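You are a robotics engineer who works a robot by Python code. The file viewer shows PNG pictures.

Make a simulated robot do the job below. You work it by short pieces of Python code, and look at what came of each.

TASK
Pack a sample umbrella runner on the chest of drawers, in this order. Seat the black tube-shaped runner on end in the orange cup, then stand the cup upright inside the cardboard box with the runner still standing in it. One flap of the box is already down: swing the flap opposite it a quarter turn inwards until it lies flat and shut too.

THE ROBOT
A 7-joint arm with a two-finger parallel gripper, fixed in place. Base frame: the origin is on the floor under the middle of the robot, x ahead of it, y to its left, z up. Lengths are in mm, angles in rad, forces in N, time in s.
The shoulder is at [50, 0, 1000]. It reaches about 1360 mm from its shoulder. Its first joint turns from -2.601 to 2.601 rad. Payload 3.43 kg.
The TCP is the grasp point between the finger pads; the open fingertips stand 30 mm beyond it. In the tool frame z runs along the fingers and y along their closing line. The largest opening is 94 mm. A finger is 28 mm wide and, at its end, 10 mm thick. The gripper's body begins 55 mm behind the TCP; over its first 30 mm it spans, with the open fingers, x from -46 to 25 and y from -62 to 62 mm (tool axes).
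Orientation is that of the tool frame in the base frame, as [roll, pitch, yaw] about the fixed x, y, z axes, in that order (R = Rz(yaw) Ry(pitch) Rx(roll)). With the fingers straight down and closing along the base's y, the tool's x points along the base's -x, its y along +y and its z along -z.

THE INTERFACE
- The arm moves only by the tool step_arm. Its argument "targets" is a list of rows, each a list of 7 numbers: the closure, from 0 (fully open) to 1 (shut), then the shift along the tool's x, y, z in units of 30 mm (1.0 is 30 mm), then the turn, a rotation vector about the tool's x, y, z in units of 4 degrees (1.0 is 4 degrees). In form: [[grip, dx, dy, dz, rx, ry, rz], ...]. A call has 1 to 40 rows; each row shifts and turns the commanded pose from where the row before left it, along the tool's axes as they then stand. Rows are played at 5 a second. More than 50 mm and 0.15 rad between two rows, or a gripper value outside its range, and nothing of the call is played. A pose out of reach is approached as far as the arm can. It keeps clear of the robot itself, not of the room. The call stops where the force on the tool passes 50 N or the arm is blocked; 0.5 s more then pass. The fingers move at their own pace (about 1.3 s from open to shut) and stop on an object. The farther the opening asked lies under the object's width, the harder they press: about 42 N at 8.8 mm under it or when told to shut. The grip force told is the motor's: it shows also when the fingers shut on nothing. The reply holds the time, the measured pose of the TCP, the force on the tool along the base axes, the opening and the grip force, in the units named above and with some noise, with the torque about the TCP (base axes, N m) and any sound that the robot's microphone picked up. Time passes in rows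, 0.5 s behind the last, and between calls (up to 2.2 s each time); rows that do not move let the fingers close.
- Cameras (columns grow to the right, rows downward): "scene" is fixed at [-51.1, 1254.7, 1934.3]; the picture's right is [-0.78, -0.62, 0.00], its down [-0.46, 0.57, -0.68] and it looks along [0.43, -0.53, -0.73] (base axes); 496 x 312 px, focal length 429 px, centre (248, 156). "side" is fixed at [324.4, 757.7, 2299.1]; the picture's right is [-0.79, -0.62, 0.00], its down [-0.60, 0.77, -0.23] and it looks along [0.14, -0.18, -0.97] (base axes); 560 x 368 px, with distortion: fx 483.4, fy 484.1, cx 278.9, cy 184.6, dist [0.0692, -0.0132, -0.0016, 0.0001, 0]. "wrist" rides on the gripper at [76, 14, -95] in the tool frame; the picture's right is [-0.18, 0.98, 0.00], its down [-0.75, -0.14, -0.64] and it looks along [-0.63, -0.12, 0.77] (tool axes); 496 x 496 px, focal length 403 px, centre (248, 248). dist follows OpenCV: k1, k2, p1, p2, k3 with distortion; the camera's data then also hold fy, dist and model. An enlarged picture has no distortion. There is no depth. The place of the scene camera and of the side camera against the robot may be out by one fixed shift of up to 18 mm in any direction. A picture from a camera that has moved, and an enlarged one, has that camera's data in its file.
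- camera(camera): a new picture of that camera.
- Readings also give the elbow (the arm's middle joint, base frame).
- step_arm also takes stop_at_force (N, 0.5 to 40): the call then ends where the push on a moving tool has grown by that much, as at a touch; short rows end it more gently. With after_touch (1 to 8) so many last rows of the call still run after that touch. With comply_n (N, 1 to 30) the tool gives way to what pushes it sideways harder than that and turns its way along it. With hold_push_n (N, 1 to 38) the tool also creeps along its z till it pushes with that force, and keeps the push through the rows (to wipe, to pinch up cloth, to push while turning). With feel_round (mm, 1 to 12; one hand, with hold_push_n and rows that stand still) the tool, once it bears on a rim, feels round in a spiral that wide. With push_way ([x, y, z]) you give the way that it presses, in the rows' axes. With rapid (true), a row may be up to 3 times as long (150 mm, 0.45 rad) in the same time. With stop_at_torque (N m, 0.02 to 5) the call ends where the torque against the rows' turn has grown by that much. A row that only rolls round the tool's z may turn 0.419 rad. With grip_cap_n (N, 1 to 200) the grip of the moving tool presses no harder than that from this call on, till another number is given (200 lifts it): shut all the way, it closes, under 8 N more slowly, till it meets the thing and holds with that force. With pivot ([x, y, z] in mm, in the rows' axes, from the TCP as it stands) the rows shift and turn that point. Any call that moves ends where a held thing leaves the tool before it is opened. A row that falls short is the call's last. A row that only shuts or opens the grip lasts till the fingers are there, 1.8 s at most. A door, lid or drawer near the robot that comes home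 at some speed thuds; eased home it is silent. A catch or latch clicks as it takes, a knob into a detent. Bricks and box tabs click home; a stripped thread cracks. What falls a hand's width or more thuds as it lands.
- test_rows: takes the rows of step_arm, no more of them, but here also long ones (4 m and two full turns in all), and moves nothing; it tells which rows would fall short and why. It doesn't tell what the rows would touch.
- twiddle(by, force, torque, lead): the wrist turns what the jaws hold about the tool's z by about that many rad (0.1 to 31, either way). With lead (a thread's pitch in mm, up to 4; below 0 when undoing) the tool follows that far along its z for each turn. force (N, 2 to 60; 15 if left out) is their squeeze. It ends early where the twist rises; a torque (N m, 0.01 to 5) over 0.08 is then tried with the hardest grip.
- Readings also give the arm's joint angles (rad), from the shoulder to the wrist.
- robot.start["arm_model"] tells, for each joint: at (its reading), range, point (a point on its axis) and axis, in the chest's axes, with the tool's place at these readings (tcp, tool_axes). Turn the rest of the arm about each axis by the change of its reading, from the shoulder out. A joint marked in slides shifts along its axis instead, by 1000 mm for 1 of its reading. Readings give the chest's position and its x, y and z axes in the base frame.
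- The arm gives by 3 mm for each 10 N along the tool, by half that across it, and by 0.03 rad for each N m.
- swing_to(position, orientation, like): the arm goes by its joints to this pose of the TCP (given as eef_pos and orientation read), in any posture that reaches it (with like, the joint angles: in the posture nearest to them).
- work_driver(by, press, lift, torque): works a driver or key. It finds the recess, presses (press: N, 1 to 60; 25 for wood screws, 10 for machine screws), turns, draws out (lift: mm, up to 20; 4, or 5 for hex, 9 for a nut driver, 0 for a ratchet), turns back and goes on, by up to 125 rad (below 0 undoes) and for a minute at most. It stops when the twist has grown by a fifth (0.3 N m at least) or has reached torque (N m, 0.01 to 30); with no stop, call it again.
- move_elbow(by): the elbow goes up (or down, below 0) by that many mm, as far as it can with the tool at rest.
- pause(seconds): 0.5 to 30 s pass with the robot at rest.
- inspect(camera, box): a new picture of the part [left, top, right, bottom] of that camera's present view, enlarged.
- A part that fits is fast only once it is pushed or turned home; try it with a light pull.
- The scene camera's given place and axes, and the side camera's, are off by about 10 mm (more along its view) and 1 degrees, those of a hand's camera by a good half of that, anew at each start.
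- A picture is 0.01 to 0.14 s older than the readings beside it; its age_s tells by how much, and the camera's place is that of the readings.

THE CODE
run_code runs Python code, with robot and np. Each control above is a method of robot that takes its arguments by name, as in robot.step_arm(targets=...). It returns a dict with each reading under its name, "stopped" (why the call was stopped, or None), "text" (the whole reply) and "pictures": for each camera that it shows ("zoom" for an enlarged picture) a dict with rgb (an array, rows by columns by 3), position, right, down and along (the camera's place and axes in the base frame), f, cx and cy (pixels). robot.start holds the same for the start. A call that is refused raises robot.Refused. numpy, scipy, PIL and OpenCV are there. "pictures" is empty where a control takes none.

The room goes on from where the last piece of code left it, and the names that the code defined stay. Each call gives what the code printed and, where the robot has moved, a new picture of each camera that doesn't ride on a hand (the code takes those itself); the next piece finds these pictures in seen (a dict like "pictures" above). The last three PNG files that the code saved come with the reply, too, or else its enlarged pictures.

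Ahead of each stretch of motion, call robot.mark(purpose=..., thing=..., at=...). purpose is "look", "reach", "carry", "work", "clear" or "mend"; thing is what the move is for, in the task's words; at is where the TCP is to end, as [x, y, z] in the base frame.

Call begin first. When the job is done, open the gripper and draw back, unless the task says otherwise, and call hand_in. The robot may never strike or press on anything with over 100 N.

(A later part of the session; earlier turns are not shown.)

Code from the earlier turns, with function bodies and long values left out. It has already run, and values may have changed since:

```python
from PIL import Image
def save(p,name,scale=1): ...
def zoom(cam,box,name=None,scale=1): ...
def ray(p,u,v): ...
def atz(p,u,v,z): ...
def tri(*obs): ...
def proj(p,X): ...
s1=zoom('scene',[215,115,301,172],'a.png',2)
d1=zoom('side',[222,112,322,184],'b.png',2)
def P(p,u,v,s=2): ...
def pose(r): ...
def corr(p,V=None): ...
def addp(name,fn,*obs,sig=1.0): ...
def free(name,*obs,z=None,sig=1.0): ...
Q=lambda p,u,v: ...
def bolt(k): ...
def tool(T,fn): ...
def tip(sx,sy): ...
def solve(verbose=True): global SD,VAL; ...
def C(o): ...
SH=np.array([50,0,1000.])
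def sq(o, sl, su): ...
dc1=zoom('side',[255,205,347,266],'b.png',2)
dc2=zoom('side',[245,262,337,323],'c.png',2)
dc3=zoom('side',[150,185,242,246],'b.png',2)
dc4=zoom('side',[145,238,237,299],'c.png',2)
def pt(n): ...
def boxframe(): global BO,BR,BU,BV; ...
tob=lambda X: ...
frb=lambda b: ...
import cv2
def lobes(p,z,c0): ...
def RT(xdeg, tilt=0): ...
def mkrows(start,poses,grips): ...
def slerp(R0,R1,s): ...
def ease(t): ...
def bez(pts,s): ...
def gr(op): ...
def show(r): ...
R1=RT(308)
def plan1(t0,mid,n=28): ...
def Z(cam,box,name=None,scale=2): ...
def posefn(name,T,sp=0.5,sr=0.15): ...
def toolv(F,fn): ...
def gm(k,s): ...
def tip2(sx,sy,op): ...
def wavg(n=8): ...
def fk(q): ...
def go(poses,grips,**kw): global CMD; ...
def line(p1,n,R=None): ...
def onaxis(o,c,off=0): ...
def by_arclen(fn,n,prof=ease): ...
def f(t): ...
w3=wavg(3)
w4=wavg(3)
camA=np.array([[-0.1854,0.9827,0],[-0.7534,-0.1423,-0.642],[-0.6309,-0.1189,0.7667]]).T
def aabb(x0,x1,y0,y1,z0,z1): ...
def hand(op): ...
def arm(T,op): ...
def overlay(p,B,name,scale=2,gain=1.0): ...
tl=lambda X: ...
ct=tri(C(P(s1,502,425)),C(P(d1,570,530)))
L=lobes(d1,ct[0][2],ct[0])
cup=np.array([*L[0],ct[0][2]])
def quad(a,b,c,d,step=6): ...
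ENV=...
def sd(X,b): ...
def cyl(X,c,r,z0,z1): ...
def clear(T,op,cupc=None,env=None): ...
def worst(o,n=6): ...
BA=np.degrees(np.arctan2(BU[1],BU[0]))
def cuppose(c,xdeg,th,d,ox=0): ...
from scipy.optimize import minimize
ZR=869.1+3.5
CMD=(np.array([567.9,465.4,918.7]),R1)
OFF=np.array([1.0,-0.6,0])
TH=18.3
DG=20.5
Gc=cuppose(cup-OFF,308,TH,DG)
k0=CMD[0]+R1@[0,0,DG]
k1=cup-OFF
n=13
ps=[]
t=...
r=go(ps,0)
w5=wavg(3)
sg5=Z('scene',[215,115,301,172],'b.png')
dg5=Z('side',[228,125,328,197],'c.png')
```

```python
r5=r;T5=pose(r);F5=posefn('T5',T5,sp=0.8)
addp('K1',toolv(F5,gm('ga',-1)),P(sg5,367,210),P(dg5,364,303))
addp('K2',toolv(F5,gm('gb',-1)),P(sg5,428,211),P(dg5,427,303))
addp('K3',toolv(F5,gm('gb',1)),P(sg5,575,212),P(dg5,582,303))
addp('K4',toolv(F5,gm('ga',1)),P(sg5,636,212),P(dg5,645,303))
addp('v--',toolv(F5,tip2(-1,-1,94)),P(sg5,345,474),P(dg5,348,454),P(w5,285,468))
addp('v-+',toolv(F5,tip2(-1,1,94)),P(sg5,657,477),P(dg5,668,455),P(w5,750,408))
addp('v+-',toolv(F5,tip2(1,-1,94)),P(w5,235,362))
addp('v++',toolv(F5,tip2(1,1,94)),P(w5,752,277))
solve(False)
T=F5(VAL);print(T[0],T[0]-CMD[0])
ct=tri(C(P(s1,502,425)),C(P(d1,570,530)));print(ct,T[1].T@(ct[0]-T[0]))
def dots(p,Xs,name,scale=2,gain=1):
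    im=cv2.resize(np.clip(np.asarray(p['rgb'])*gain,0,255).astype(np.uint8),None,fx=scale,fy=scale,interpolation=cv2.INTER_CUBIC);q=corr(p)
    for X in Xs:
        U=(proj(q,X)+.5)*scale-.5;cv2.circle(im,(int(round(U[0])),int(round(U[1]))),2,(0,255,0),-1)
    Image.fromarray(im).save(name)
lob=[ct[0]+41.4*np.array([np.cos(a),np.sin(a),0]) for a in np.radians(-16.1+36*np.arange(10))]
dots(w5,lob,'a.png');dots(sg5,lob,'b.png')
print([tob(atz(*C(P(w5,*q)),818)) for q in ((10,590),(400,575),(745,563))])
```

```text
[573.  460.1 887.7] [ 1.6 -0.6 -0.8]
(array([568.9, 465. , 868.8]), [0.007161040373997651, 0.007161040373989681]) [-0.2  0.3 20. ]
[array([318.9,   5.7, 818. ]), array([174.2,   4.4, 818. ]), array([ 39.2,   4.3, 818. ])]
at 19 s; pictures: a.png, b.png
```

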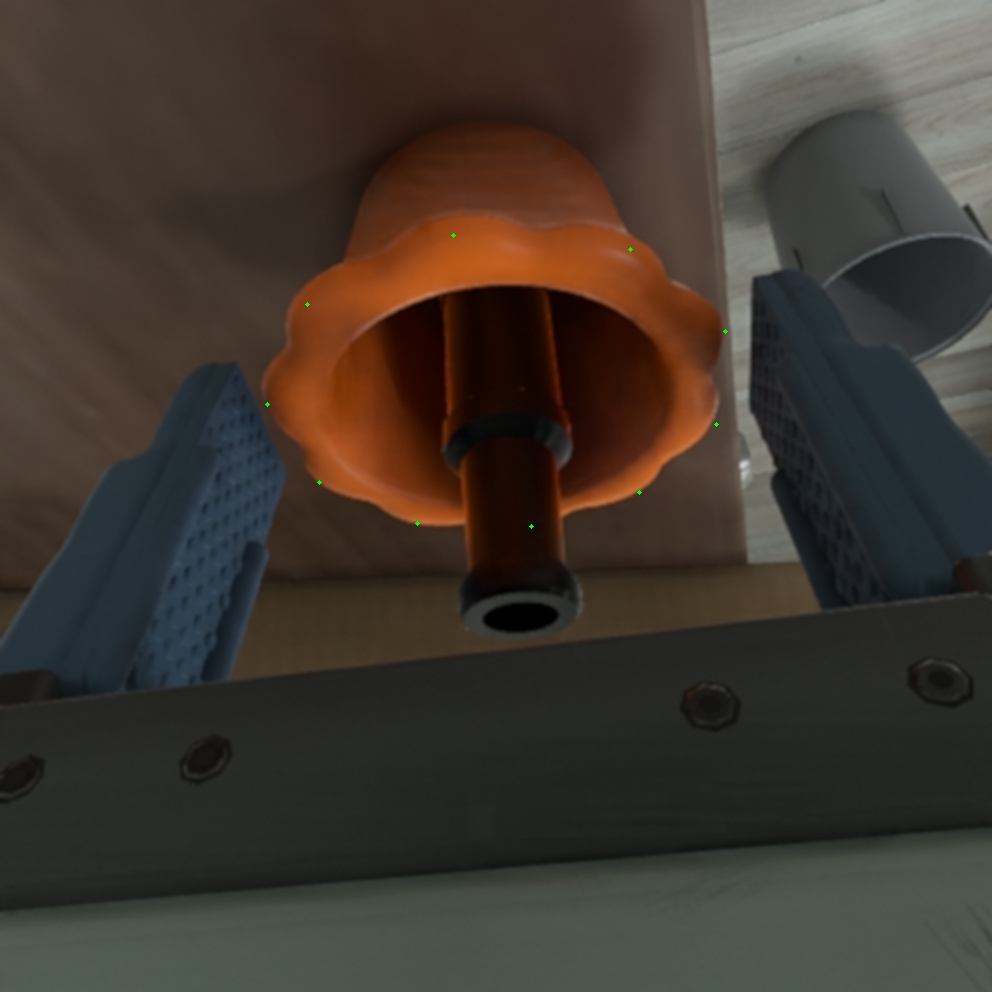

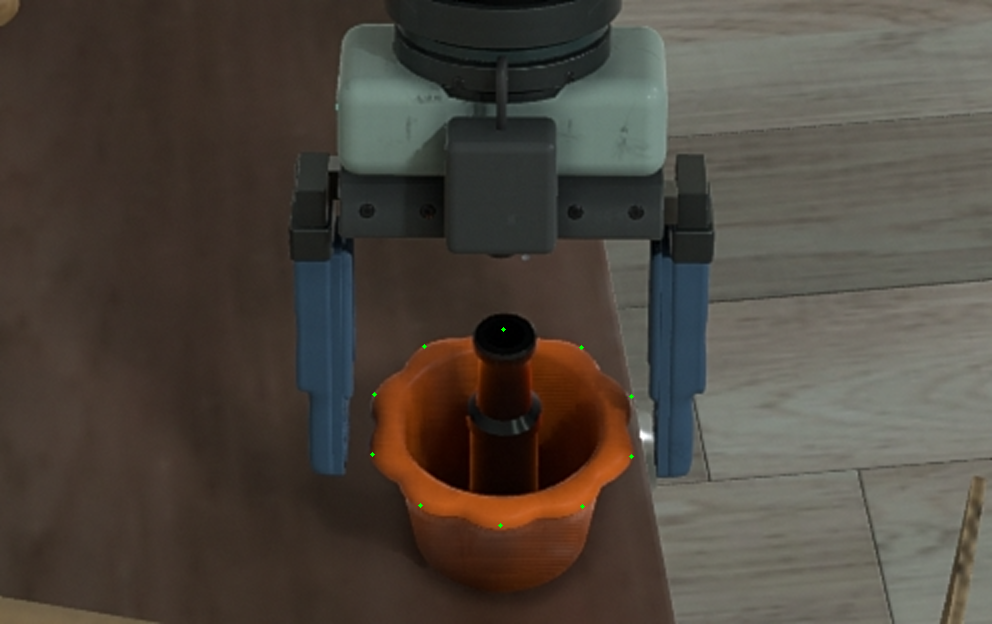

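```python
r=go([CMD],1,grip_cap_n=18)
w6=wavg(3);save(w6,'a.png',2)
sg6=Z('scene',[215,115,301,172],'b.png')
boxframe();print(BO)
for n in 'hA hB2 eA hC fA fB fC fD2 fE2'.split(): print(n,tob(pt(n)))
```

```text
time: 20.5
eef_pos: [571.5, 459.9, 888.6]
orientation: [3.141, 0.316, -0.91]
force: [0.1, 0.1, 1.2]
mean force: [-0.12, 0.08, 0.15]
wrist_torque: [0.02, 0.01, 0.02]
opening: 82.4
gripper_force: 15.6
joint angles: [-0.634, 1.682, 0.077, 0.122, 0.318, -1.688, -1.562]

cmd [571.4 460.7 888.5]
[369.5 542.6   0. ]
hA [320.1   1.5 936. ]
hB2 [  0.    0.  936.4]
eA [318.2 122.6 938.7]
hC [ -4.  245.5 932.3]
fA [ 337.4    9.2 1053.1]
fB [ 334.8  240.  1054.3]
fC [ 316.9  257.8 1057.6]
fD2 [  -1.9  259.4 1056.8]
fE2 [ -12.     7.1 1052.6]
at 21 s; pictures: scene, side, a.png, b.png
```

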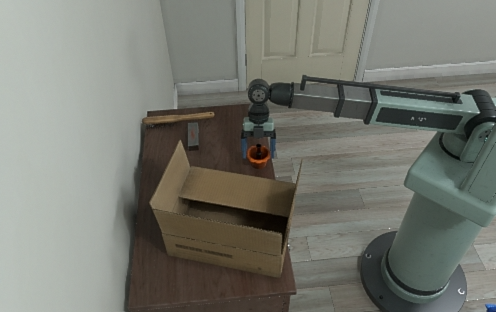

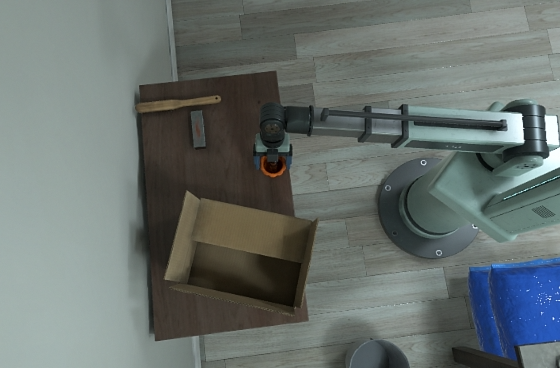

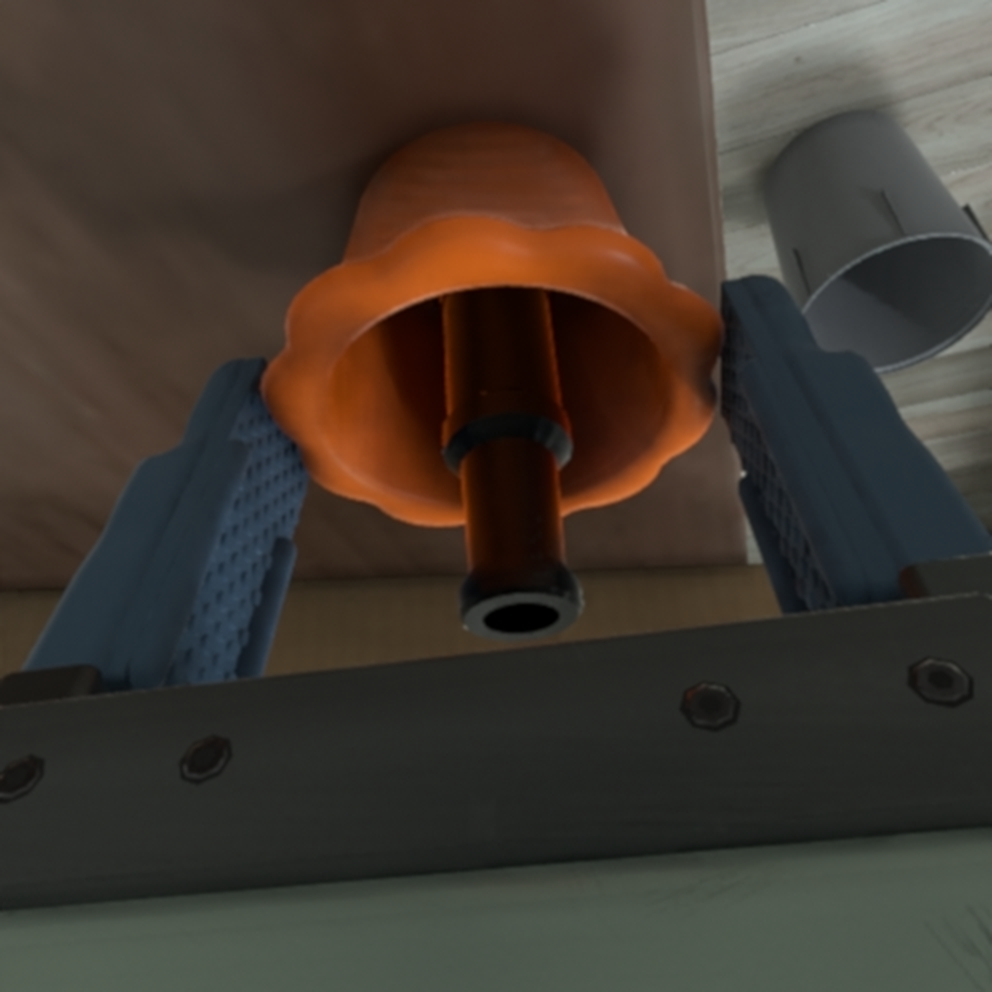

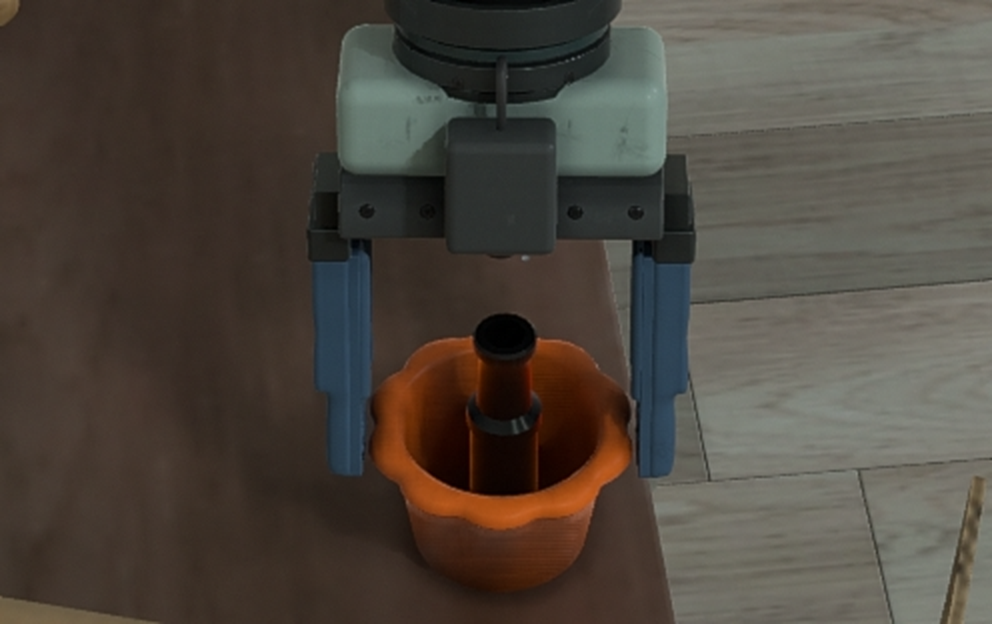

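```python
def mkenv():
    return dict(
 shut=np.r_[quad([0,0,937],[320,0,937],[320,123.3,939],[0,123,939]),quad([0,120,935],[320,120,935],[320,123.3,935],[0,123,935]),quad([-4,0,818],[323,0,818],[323,0,936],[-4,0,936])],
 near=np.r_[quad([-1,7,935],[-1,239,935],[-10.5,239,1054],[-10.5,7,1054])],
 far=np.r_[quad([319,8,935],[319,240,935],[334,240,1055],[335,8,1055]),quad([319,100,821],[319,243,821],[319,243,935],[319,100,935])],
 long=np.r_[quad([0,243,935],[318,243,935],[318,256,1058],[0,256,1058]),quad([0,242.5,821],[318,243,821],[318,243,935],[0,242.5,935])])
ENV=mkenv();BA=np.degrees(np.arctan2(BU[1],BU[0]))
OFF=np.array([1.3,-0.6,-0.4])
kc=CMD[0]+CMD[1]@[0,0,DG]
a=tob(kc+OFF);b=np.array([246.5,183.5,975.]);print(a)
def f(t):
    xy=a[:2]+(b[:2]-a[:2])*ease((t-0.03)/0.90)
    z=a[2]+(1022-a[2])*np.sin(np.pi/2*min(t/0.42,1))+(b[2]-1022)*(1-np.cos(np.pi/2*np.clip((t-0.66)/0.34,0,1)))
    return np.r_[xy,z]
ss,l=by_arclen(f,36);print(l)
KK=[frb(f(s)) for s in ss]
ps=[cuppose(k-OFF,308+(BA+270-308)*ease((s-0.05)/0.75),TH,DG) for k,s in zip(KK,ss)]
for k,p in list(zip(KK,ps))[1::2]: print(tob(k),worst(clear((p[0]+OFF,p[1]),83,k),3))
X=np.array([kc+OFF,kc+OFF]+KK+[KK[-1]]);print('max acc',np.linalg.norm(np.diff(X,2,axis=0),axis=1).max()/0.04)
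for z in (950,930,910,890,880,872):
    k=frb([246.5,183.5,z]);print(z,worst(clear(cuppose(k,BA-90,TH,DG),83,k),5))
print(robot.test_rows(targets=mkrows(CMD,ps,[1]*len(ps)))['text'])
```

```text
[ 145.2 -156.9  868.7]
476.57668172429334
[ 145.2 -156.9  872.9] cup/shut 115.4, tip-1/shut 130.1, fin-1/shut 134.9
[ 145.2 -156.9  885. ] cup/shut 115.4, tip-1/shut 130.1, fin-1/shut 134.9
[ 145.6 -155.6  903.9] cup/shut 114.1, tip-1/shut 128.8, fin-1/shut 133.7
[ 147.3 -150.   928. ] cup/shut 108.5, tip-1/shut 123.3, fin-1/shut 128.6
[ 150.9 -137.8  954.8] cup/shut 97.0, tip-1/shut 112.3, fin-1/shut 122.4
[ 156.8 -117.7  981.1] cup/shut 84.7, tip-1/shut 100.3, tip1/shut 116.2
[ 165.1  -89.8 1003.2] cup/shut 58.8, tip-1/shut 89.8, tip1/shut 101.3
[ 175.3  -55.7 1017.5] cup/shut 37.2, tip-1/shut 82.6, tip1/shut 88.3
[ 186.5  -18.1 1022. ] cup/shut 33.8, tip-1/shut 75.2, tip1/shut 78.3
[ 197.8   19.8 1022. ] cup/shut 33.1, tip-1/shut 71.4, tip1/shut 71.5
[ 208.8   56.8 1022. ] cup/shut 32.6, fin-1/far 64.6, tip-1/far 66.4
[ 219.2   91.9 1022. ] cup/shut 32.0, fin-1/far 54.4, tip-1/far 56.2
[ 228.8  124.1 1021.5] cup/shut 31.5, fin-1/far 45.1, tip-1/far 46.7
[ 237.2  152.2 1016.9] cup/shut 26.9, fin-1/far 36.3, tip-1/far 37.9
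[ 243.6  173.8 1006.8] cup/shut 24.3, fin-1/far 28.7, tip-1/far 30.2
[246.5 183.4 991.3] cup/long 23.3, fin-1/far 23.8, tip-1/far 25.3
[246.5 183.5 979.2] cup/long 21.9, fin-1/far 22.2, tip-1/far 23.8
[246.5 183.5 975. ] cup/long 21.6, fin-1/far 21.7, tip-1/far 23.3
max acc 107.18919254838528
950 fin-1/far 18.5, cup/long 18.9, cup/shut 19.5, tip-1/far 20.1, tube3/near 27.5
930 tube3/near 15.7, fin-1/far 16.2, cup/long 17.9, cup/shut 18.8, tip-1/far 20.0
910 tube3/near 10.0, fin-1/far 15.5, cup/long 17.9, tip-1/far 20.0, cup/shut 28.2
890 tube3/near 9.5, fin-1/far 15.5, cup/long 17.9, body/shut 19.6, tip-1/far 20.0
880 tube3/near 9.2, body/shut 13.7, fin-1/far 15.5, cup/long 17.9, cam/shut 18.3
872 tube3/near 9.0, cam/shut 10.4, body/shut 11.1, green/shut 14.9, fin-1/far 15.5
every row is in reach
at 21 s; pictures: scene, side
```

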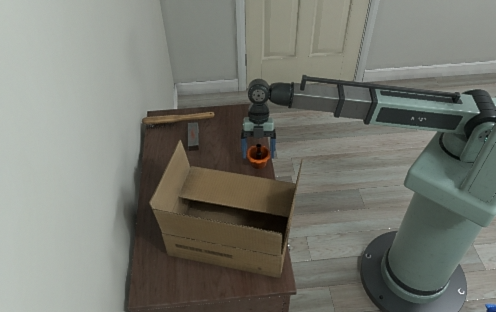

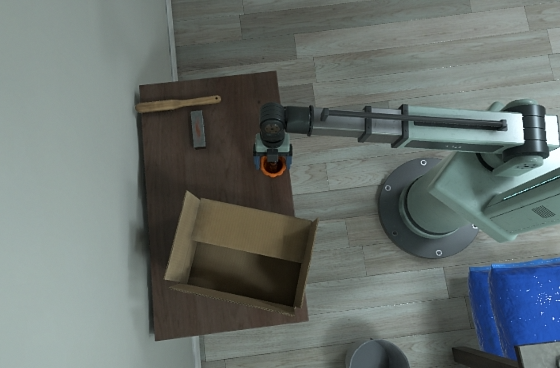

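```python
b=np.array([248,183,965.])
ss,l=by_arclen(f,34)
KK=[frb(f(s)) for s in ss]
ps=[cuppose(k-OFF,308+(BA+270-308)*ease((s-0.05)/0.75),TH,DG) for k,s in zip(KK,ss)]
m=min(min(clear((p[0]+OFF,p[1]),83,k).values()) for k,p in zip(KK,ps));print(m);assert m>15
robot.mark(purpose='carry',thing='orange cup',at=cuppose(frb([248,183,872])-OFF,BA-90,TH,DG)[0].tolist())
r=go(ps,1)
w7=wavg(3);save(w7,'a.png',2)
sg7=Z('scene',[140,105,320,235],'b.png',2.5)
dg7=Z('side',[160,180,330,310],'c.png',2.5)
```

```text
19.11182389922893
time: 27.7
eef_pos: [514.2, 810.3, 984.1]
orientation: [3.139, 0.315, -1.114]
force: [0.6, 1.8, -0.5]
wrist_torque: [0.06, 0.0, -0.02]
opening: 82.4
gripper_force: 15.5
joint angles: [-0.993, 1.763, 0.188, 0.229, 0.271, -1.595, -1.004]

cmd [513.8 810.6 984.9]
at 28 s; pictures: scene, side, a.png, b.png, c.png
```

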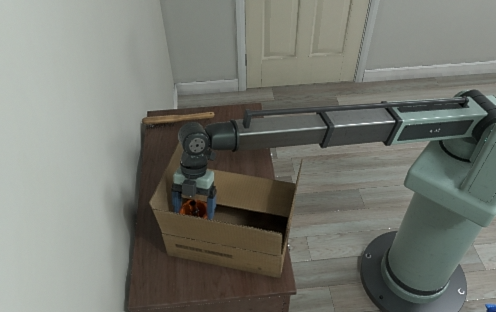

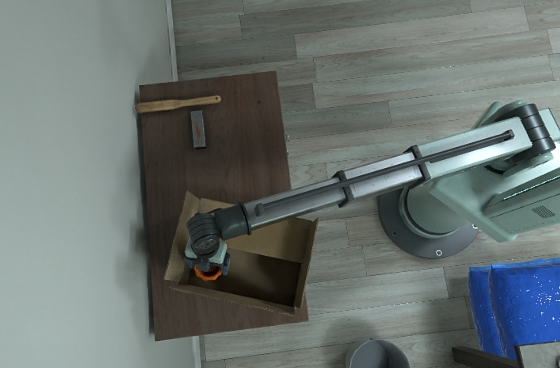

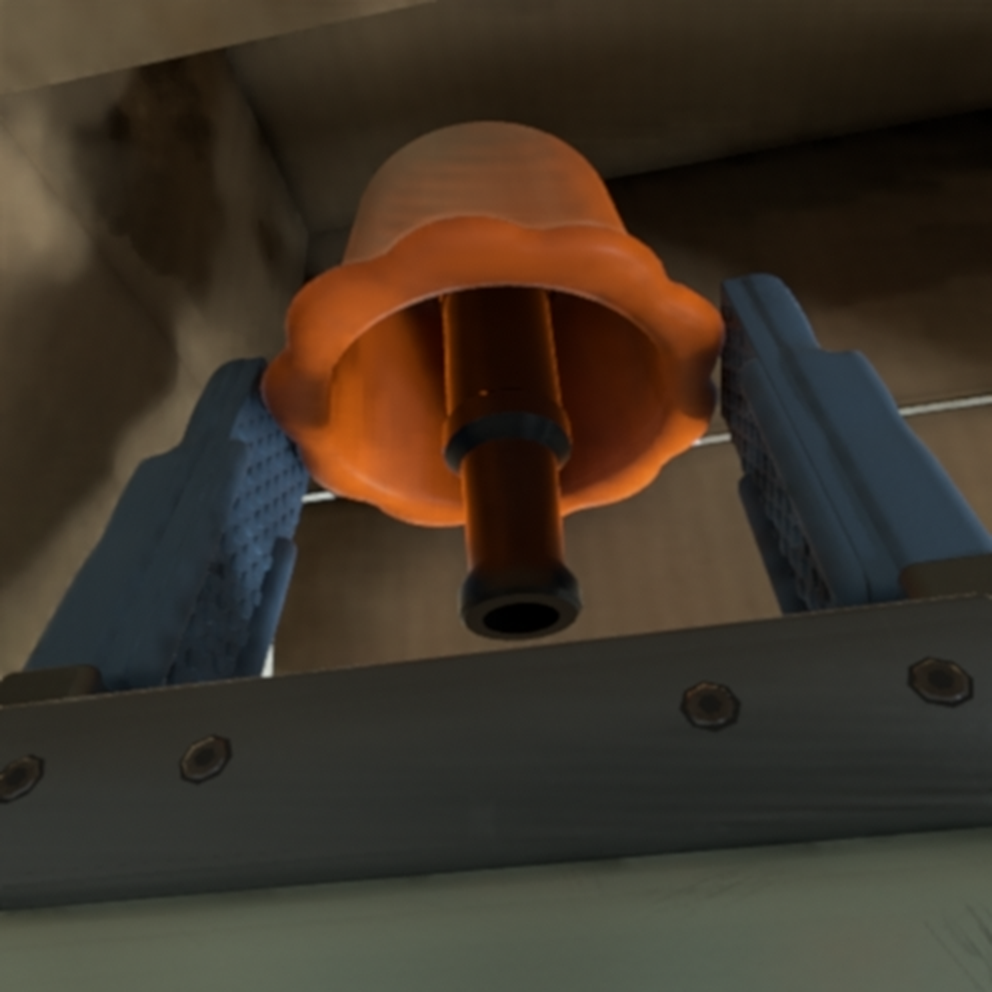

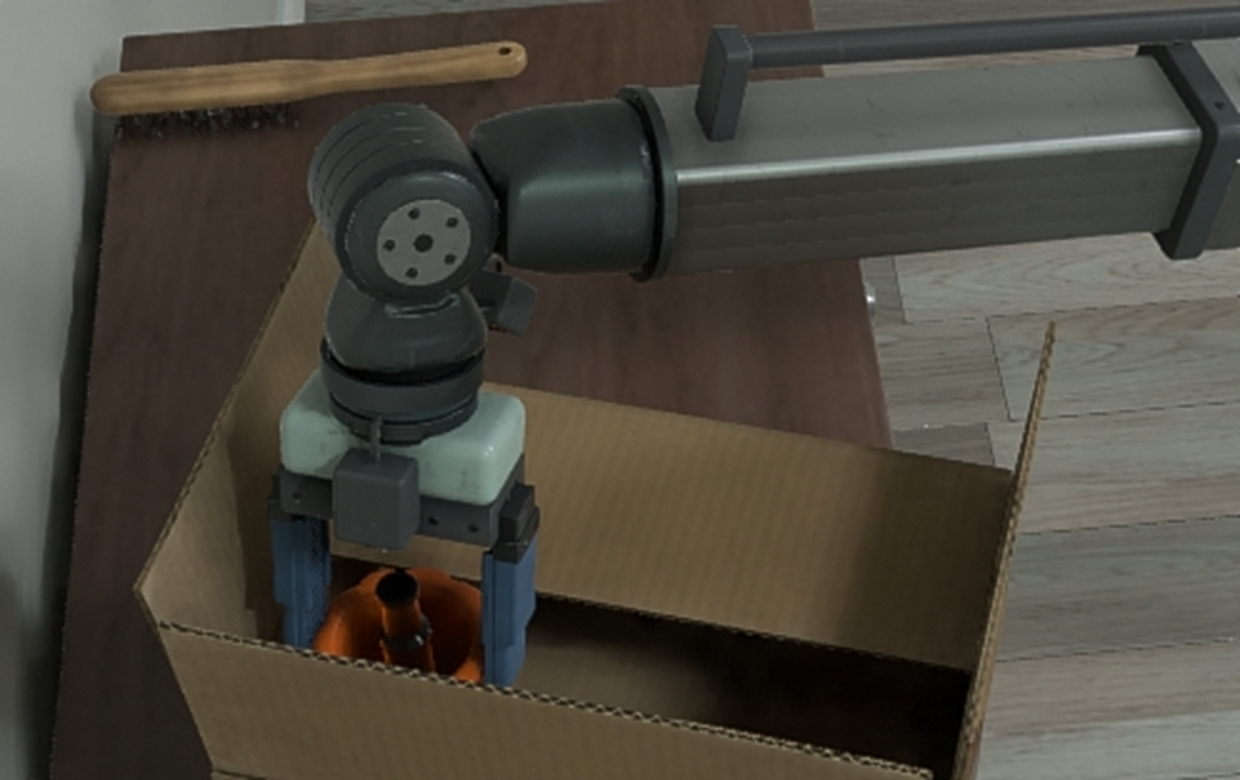

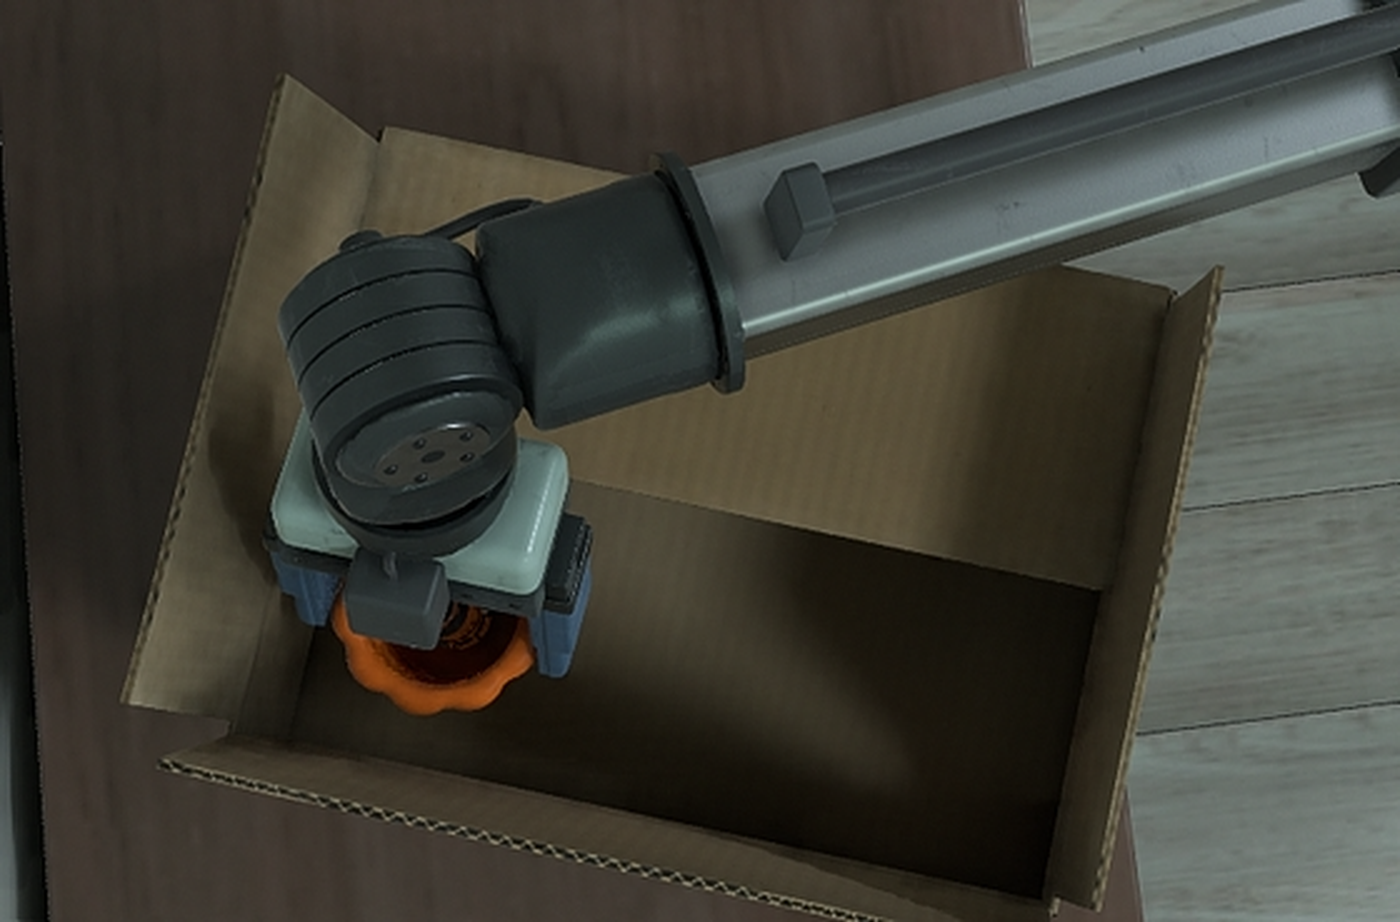

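```python
r7=r;T7=pose(r)
sg8=Z('scene',[155,168,237,220],'a.png')
dg8=Z('side',[162,228,254,289],'b.png')
dg9=Z('side',[262,168,354,229])
B=arm((CMD[0]+OFF,T7[1]),83)
overlay(dg9,{k:B[k] for k in('tube3','tube2')},'c.png')
print('flap edge by wrist cam',[tob(atz(*C(P(w7,*q)),939)) for q in ((0,95),(430,2))],'floor edge',[tob(atz(*C(P(w7,*q)),821.5)) for q in ((225,50),(307,233),(980,113))])
```

```text
flap edge by wrist cam [array([312.8, 124.6, 939. ]), array([247.2, 124.1, 939. ])] floor edge [array([319.5, 181.8, 821.5]), array([319.8, 247.9, 821.5]), array([ 91.8, 248. , 821.5])]
at 28 s; pictures: a.png, b.png, c.png
```

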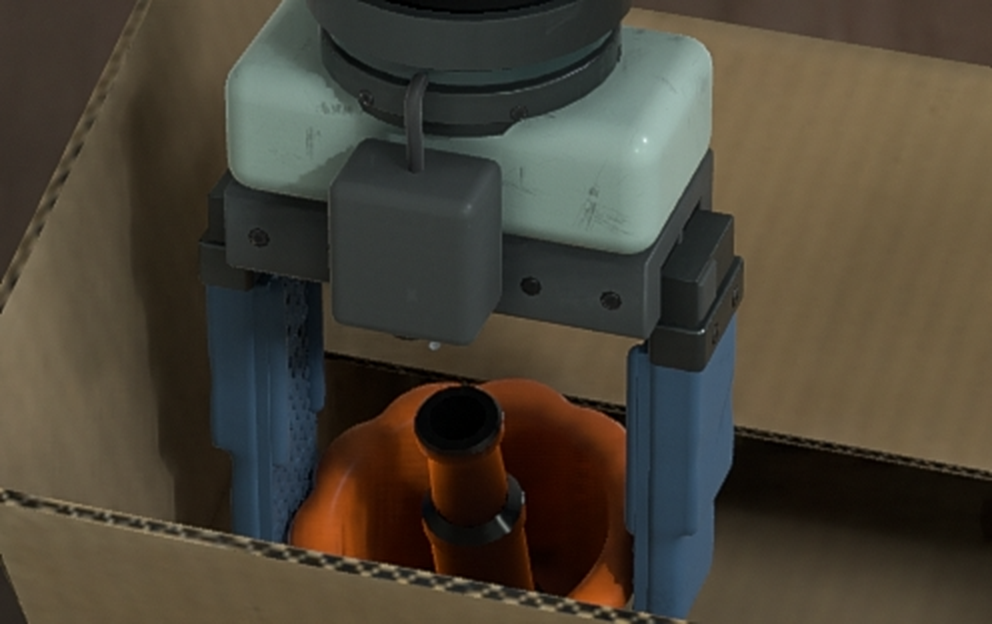

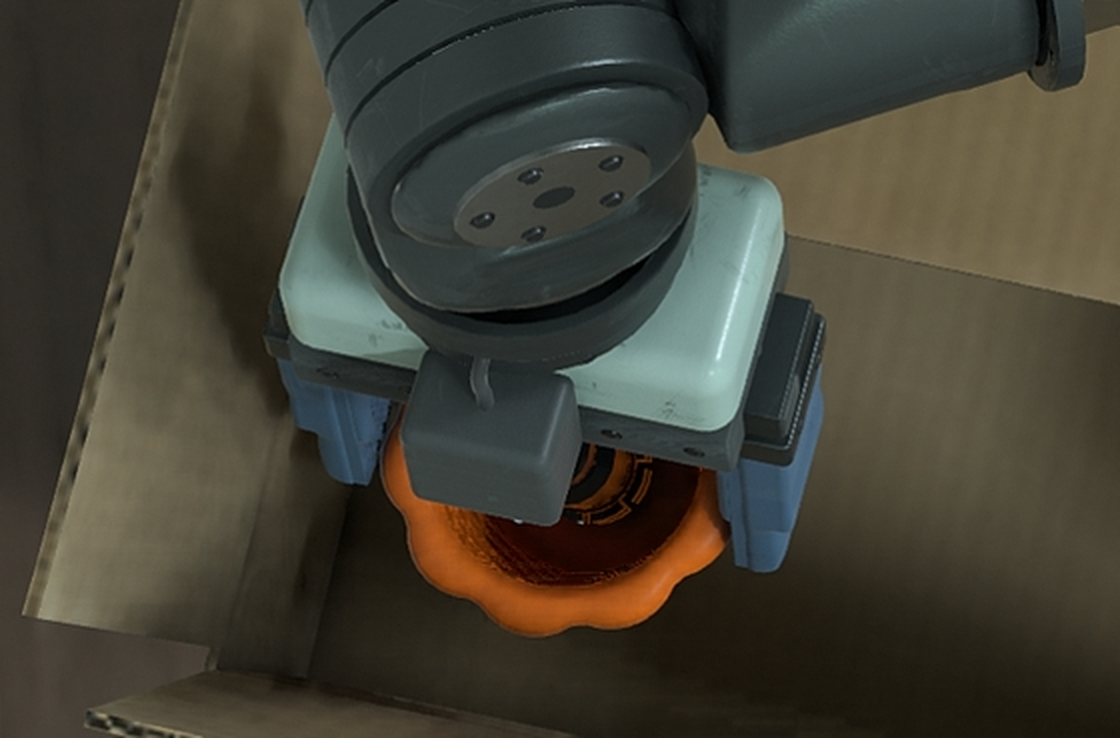

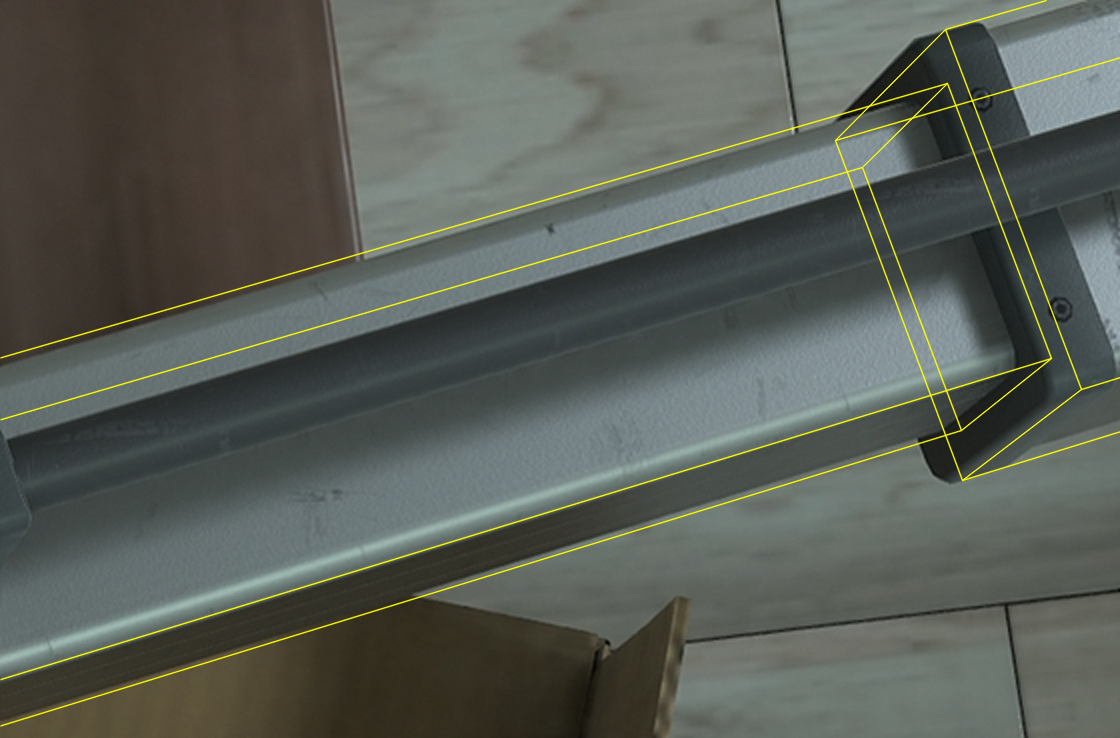

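```python
F7=posefn('T7',T7,sp=0.8)
addp('L1',toolv(F7,gm('ga',-1)),P(sg8,259,237),P(dg8,327,372))
addp('L3',toolv(F7,gm('gb',1)),P(sg8,530,286),P(dg8,611,433))
addp('L4',toolv(F7,gm('ga',1)),P(sg8,610,300),P(dg8,694,452))
solve(False);boxframe();BA2=np.degrees(np.arctan2(BU[1],BU[0]))
T=F7(VAL);print(T[0]-CMD[0],BO,BA,BA2,VAL['zt'])
for n in 'hA hB2 eA hC fA fB fC fD2 fE2'.split(): print(n,tob(pt(n)))
ENV=mkenv()
k=T[0]+T[1]@[0,0,DG];print(tob(k))
for dz in (40,60,80,93): print(dz,worst(clear((T[0]-[0,0,dz],T[1]),90,k-[0,0,dz]),6))
```

```text
[ 1.1 -0.7 -0.2] [369.2 542.5   0. ] 25.98755996543484 26.010581987075135 818.3975098221899
hA [320.4   1.6 935.6]
hB2 [  0.    0.  935.8]
eA [318.5 122.7 938.2]
hC [ -3.9 245.7 931.4]
fA [ 337.7    9.2 1052.7]
fB [ 335.2  240.3 1053.7]
fC [ 317.3  258.1 1056.9]
fD2 [  -1.9  259.6 1055.9]
fE2 [ -12.     7.1 1052. ]
[248.  182.8 965.2]
40 fin-1/far 10.4, tube3/near 13.9, tip-1/far 14.9, cup/long 18.6, cup/shut 18.9, cup/far 29.5
60 fin-1/far 10.3, tube3/near 10.6, tip-1/far 14.9, cup/long 18.6, body/far 28.0, green/far 29.0
80 tube3/near 10.0, fin-1/far 10.2, tip-1/far 14.9, body/shut 16.0, cup/long 18.6, fin1/shut 23.8
93 tube3/near 9.8, fin-1/far 10.2, body/shut 10.8, cam/shut 11.1, tip-1/far 14.9, green/shut 15.1
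at 28 s; pictures: none, as the robot has not moved
```

```python
r=go(line(CMD[0]-[0,0,83],10),1)
w8=wavg(3);save(w8,'a.png',2)
sg10=Z('scene',[140,130,310,290],'b.png',2.5)
dg10=Z('side',[155,180,330,325],'c.png',2.5)
```

```text
time: 30.0
eef_pos: [512.6, 809.2, 900.9]
orientation: [3.139, 0.315, -1.114]
force: [0.1, 0.5, 0.0]
wrist_torque: [0.0, 0.01, 0.02]
opening: 82.4
gripper_force: 15.0
joint angles: [-0.995, 1.67, 0.183, 0.222, 0.271, -1.508, -1.026]

cmd [513.8 810.6 901.9]
at 30 s; pictures: scene, side, a.png, b.png, c.png
```

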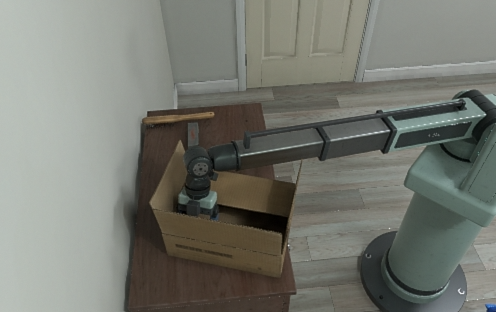

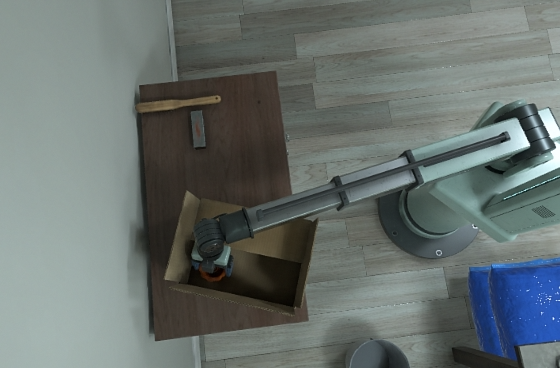

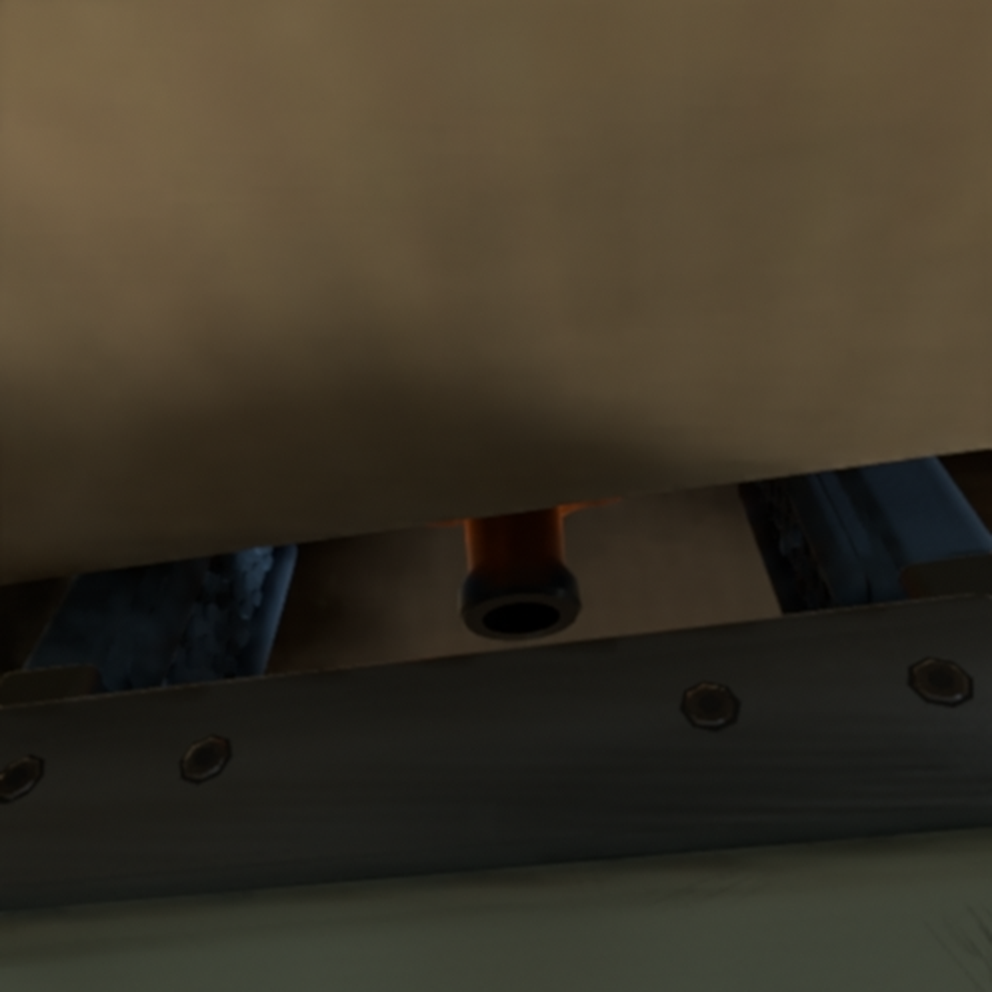

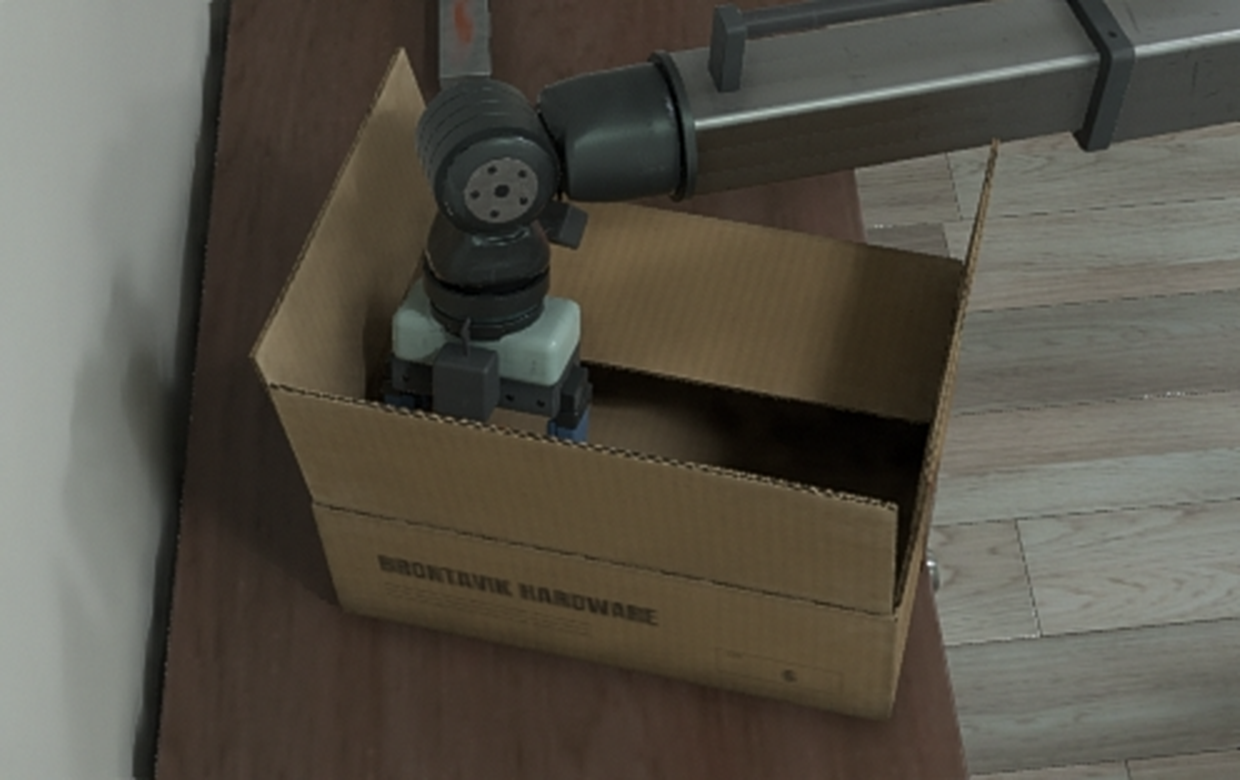

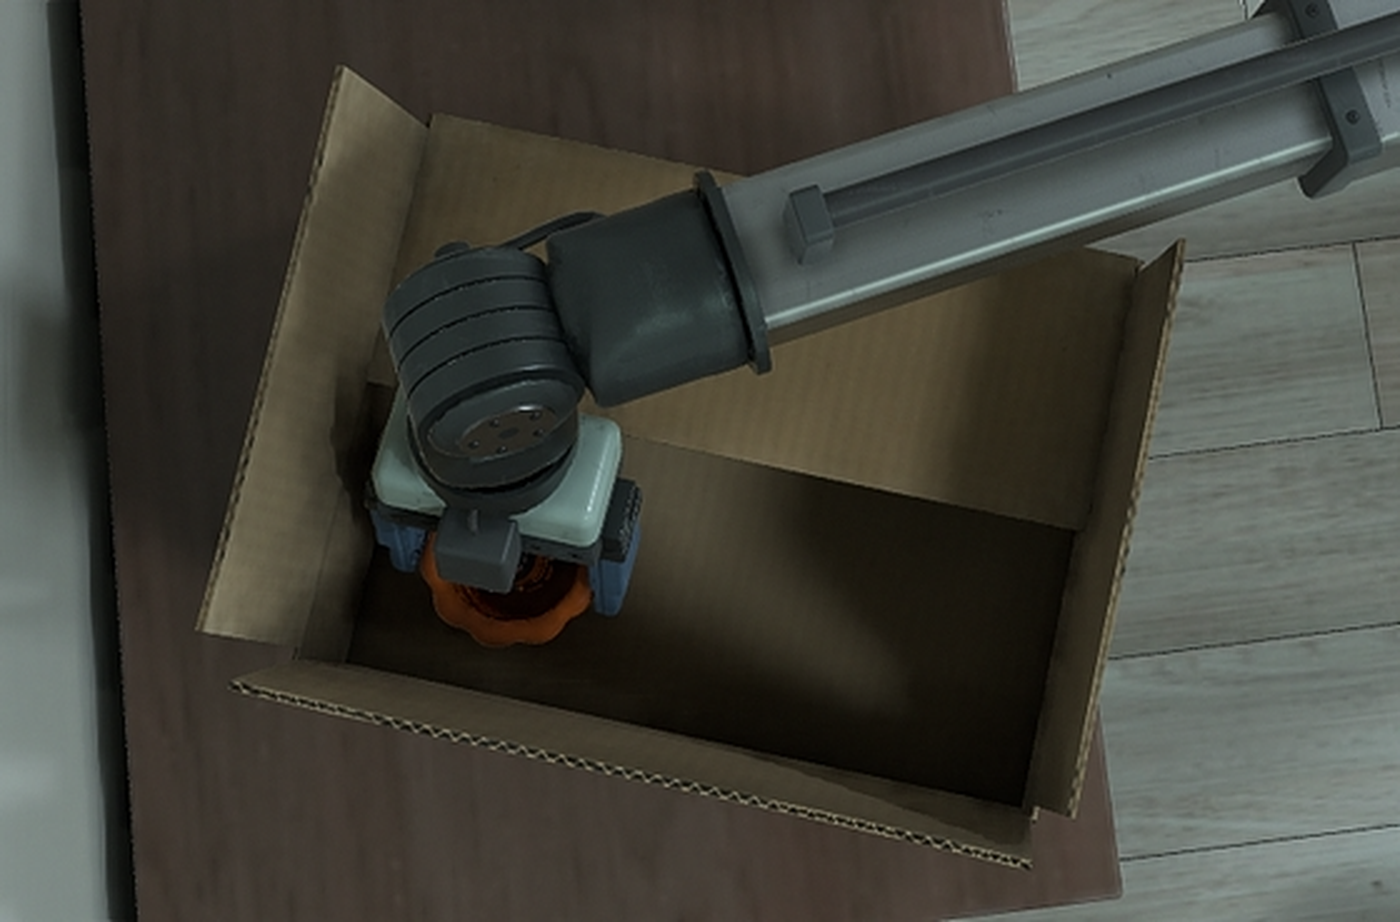

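```python
r8=r;p0,Rb=CMD[0].copy(),CMD[1]
zs=np.cumsum([2,2,2,1,1,1,1,1,1,1,1])
r=go([(p0-[0,0,d],Rb) for d in zs],1,stop_at_force=1.5)
r9=r
w9=wavg(3);save(w9,'a.png',2)
dg11=Z('side',[162,228,254,289],'b.png')
```

```text
time: 31.9
eef_pos: [512.6, 809.8, 892.9]
orientation: [3.139, 0.315, -1.114]
force: [-0.5, 0.1, -1.0]
wrist_torque: [0.01, 0.01, -0.01]
opening: 82.4
gripper_force: 15.0
joint angles: [-0.995, 1.663, 0.183, 0.222, 0.271, -1.501, -1.03]

stopped in row 7: the force on the tool changed by as much as was asked; the commanded pose now lies on the row's line, as far along as the tool got
cmd [512.6 809.8 892.9]
at 32 s; pictures: scene, side, a.png, b.png
```

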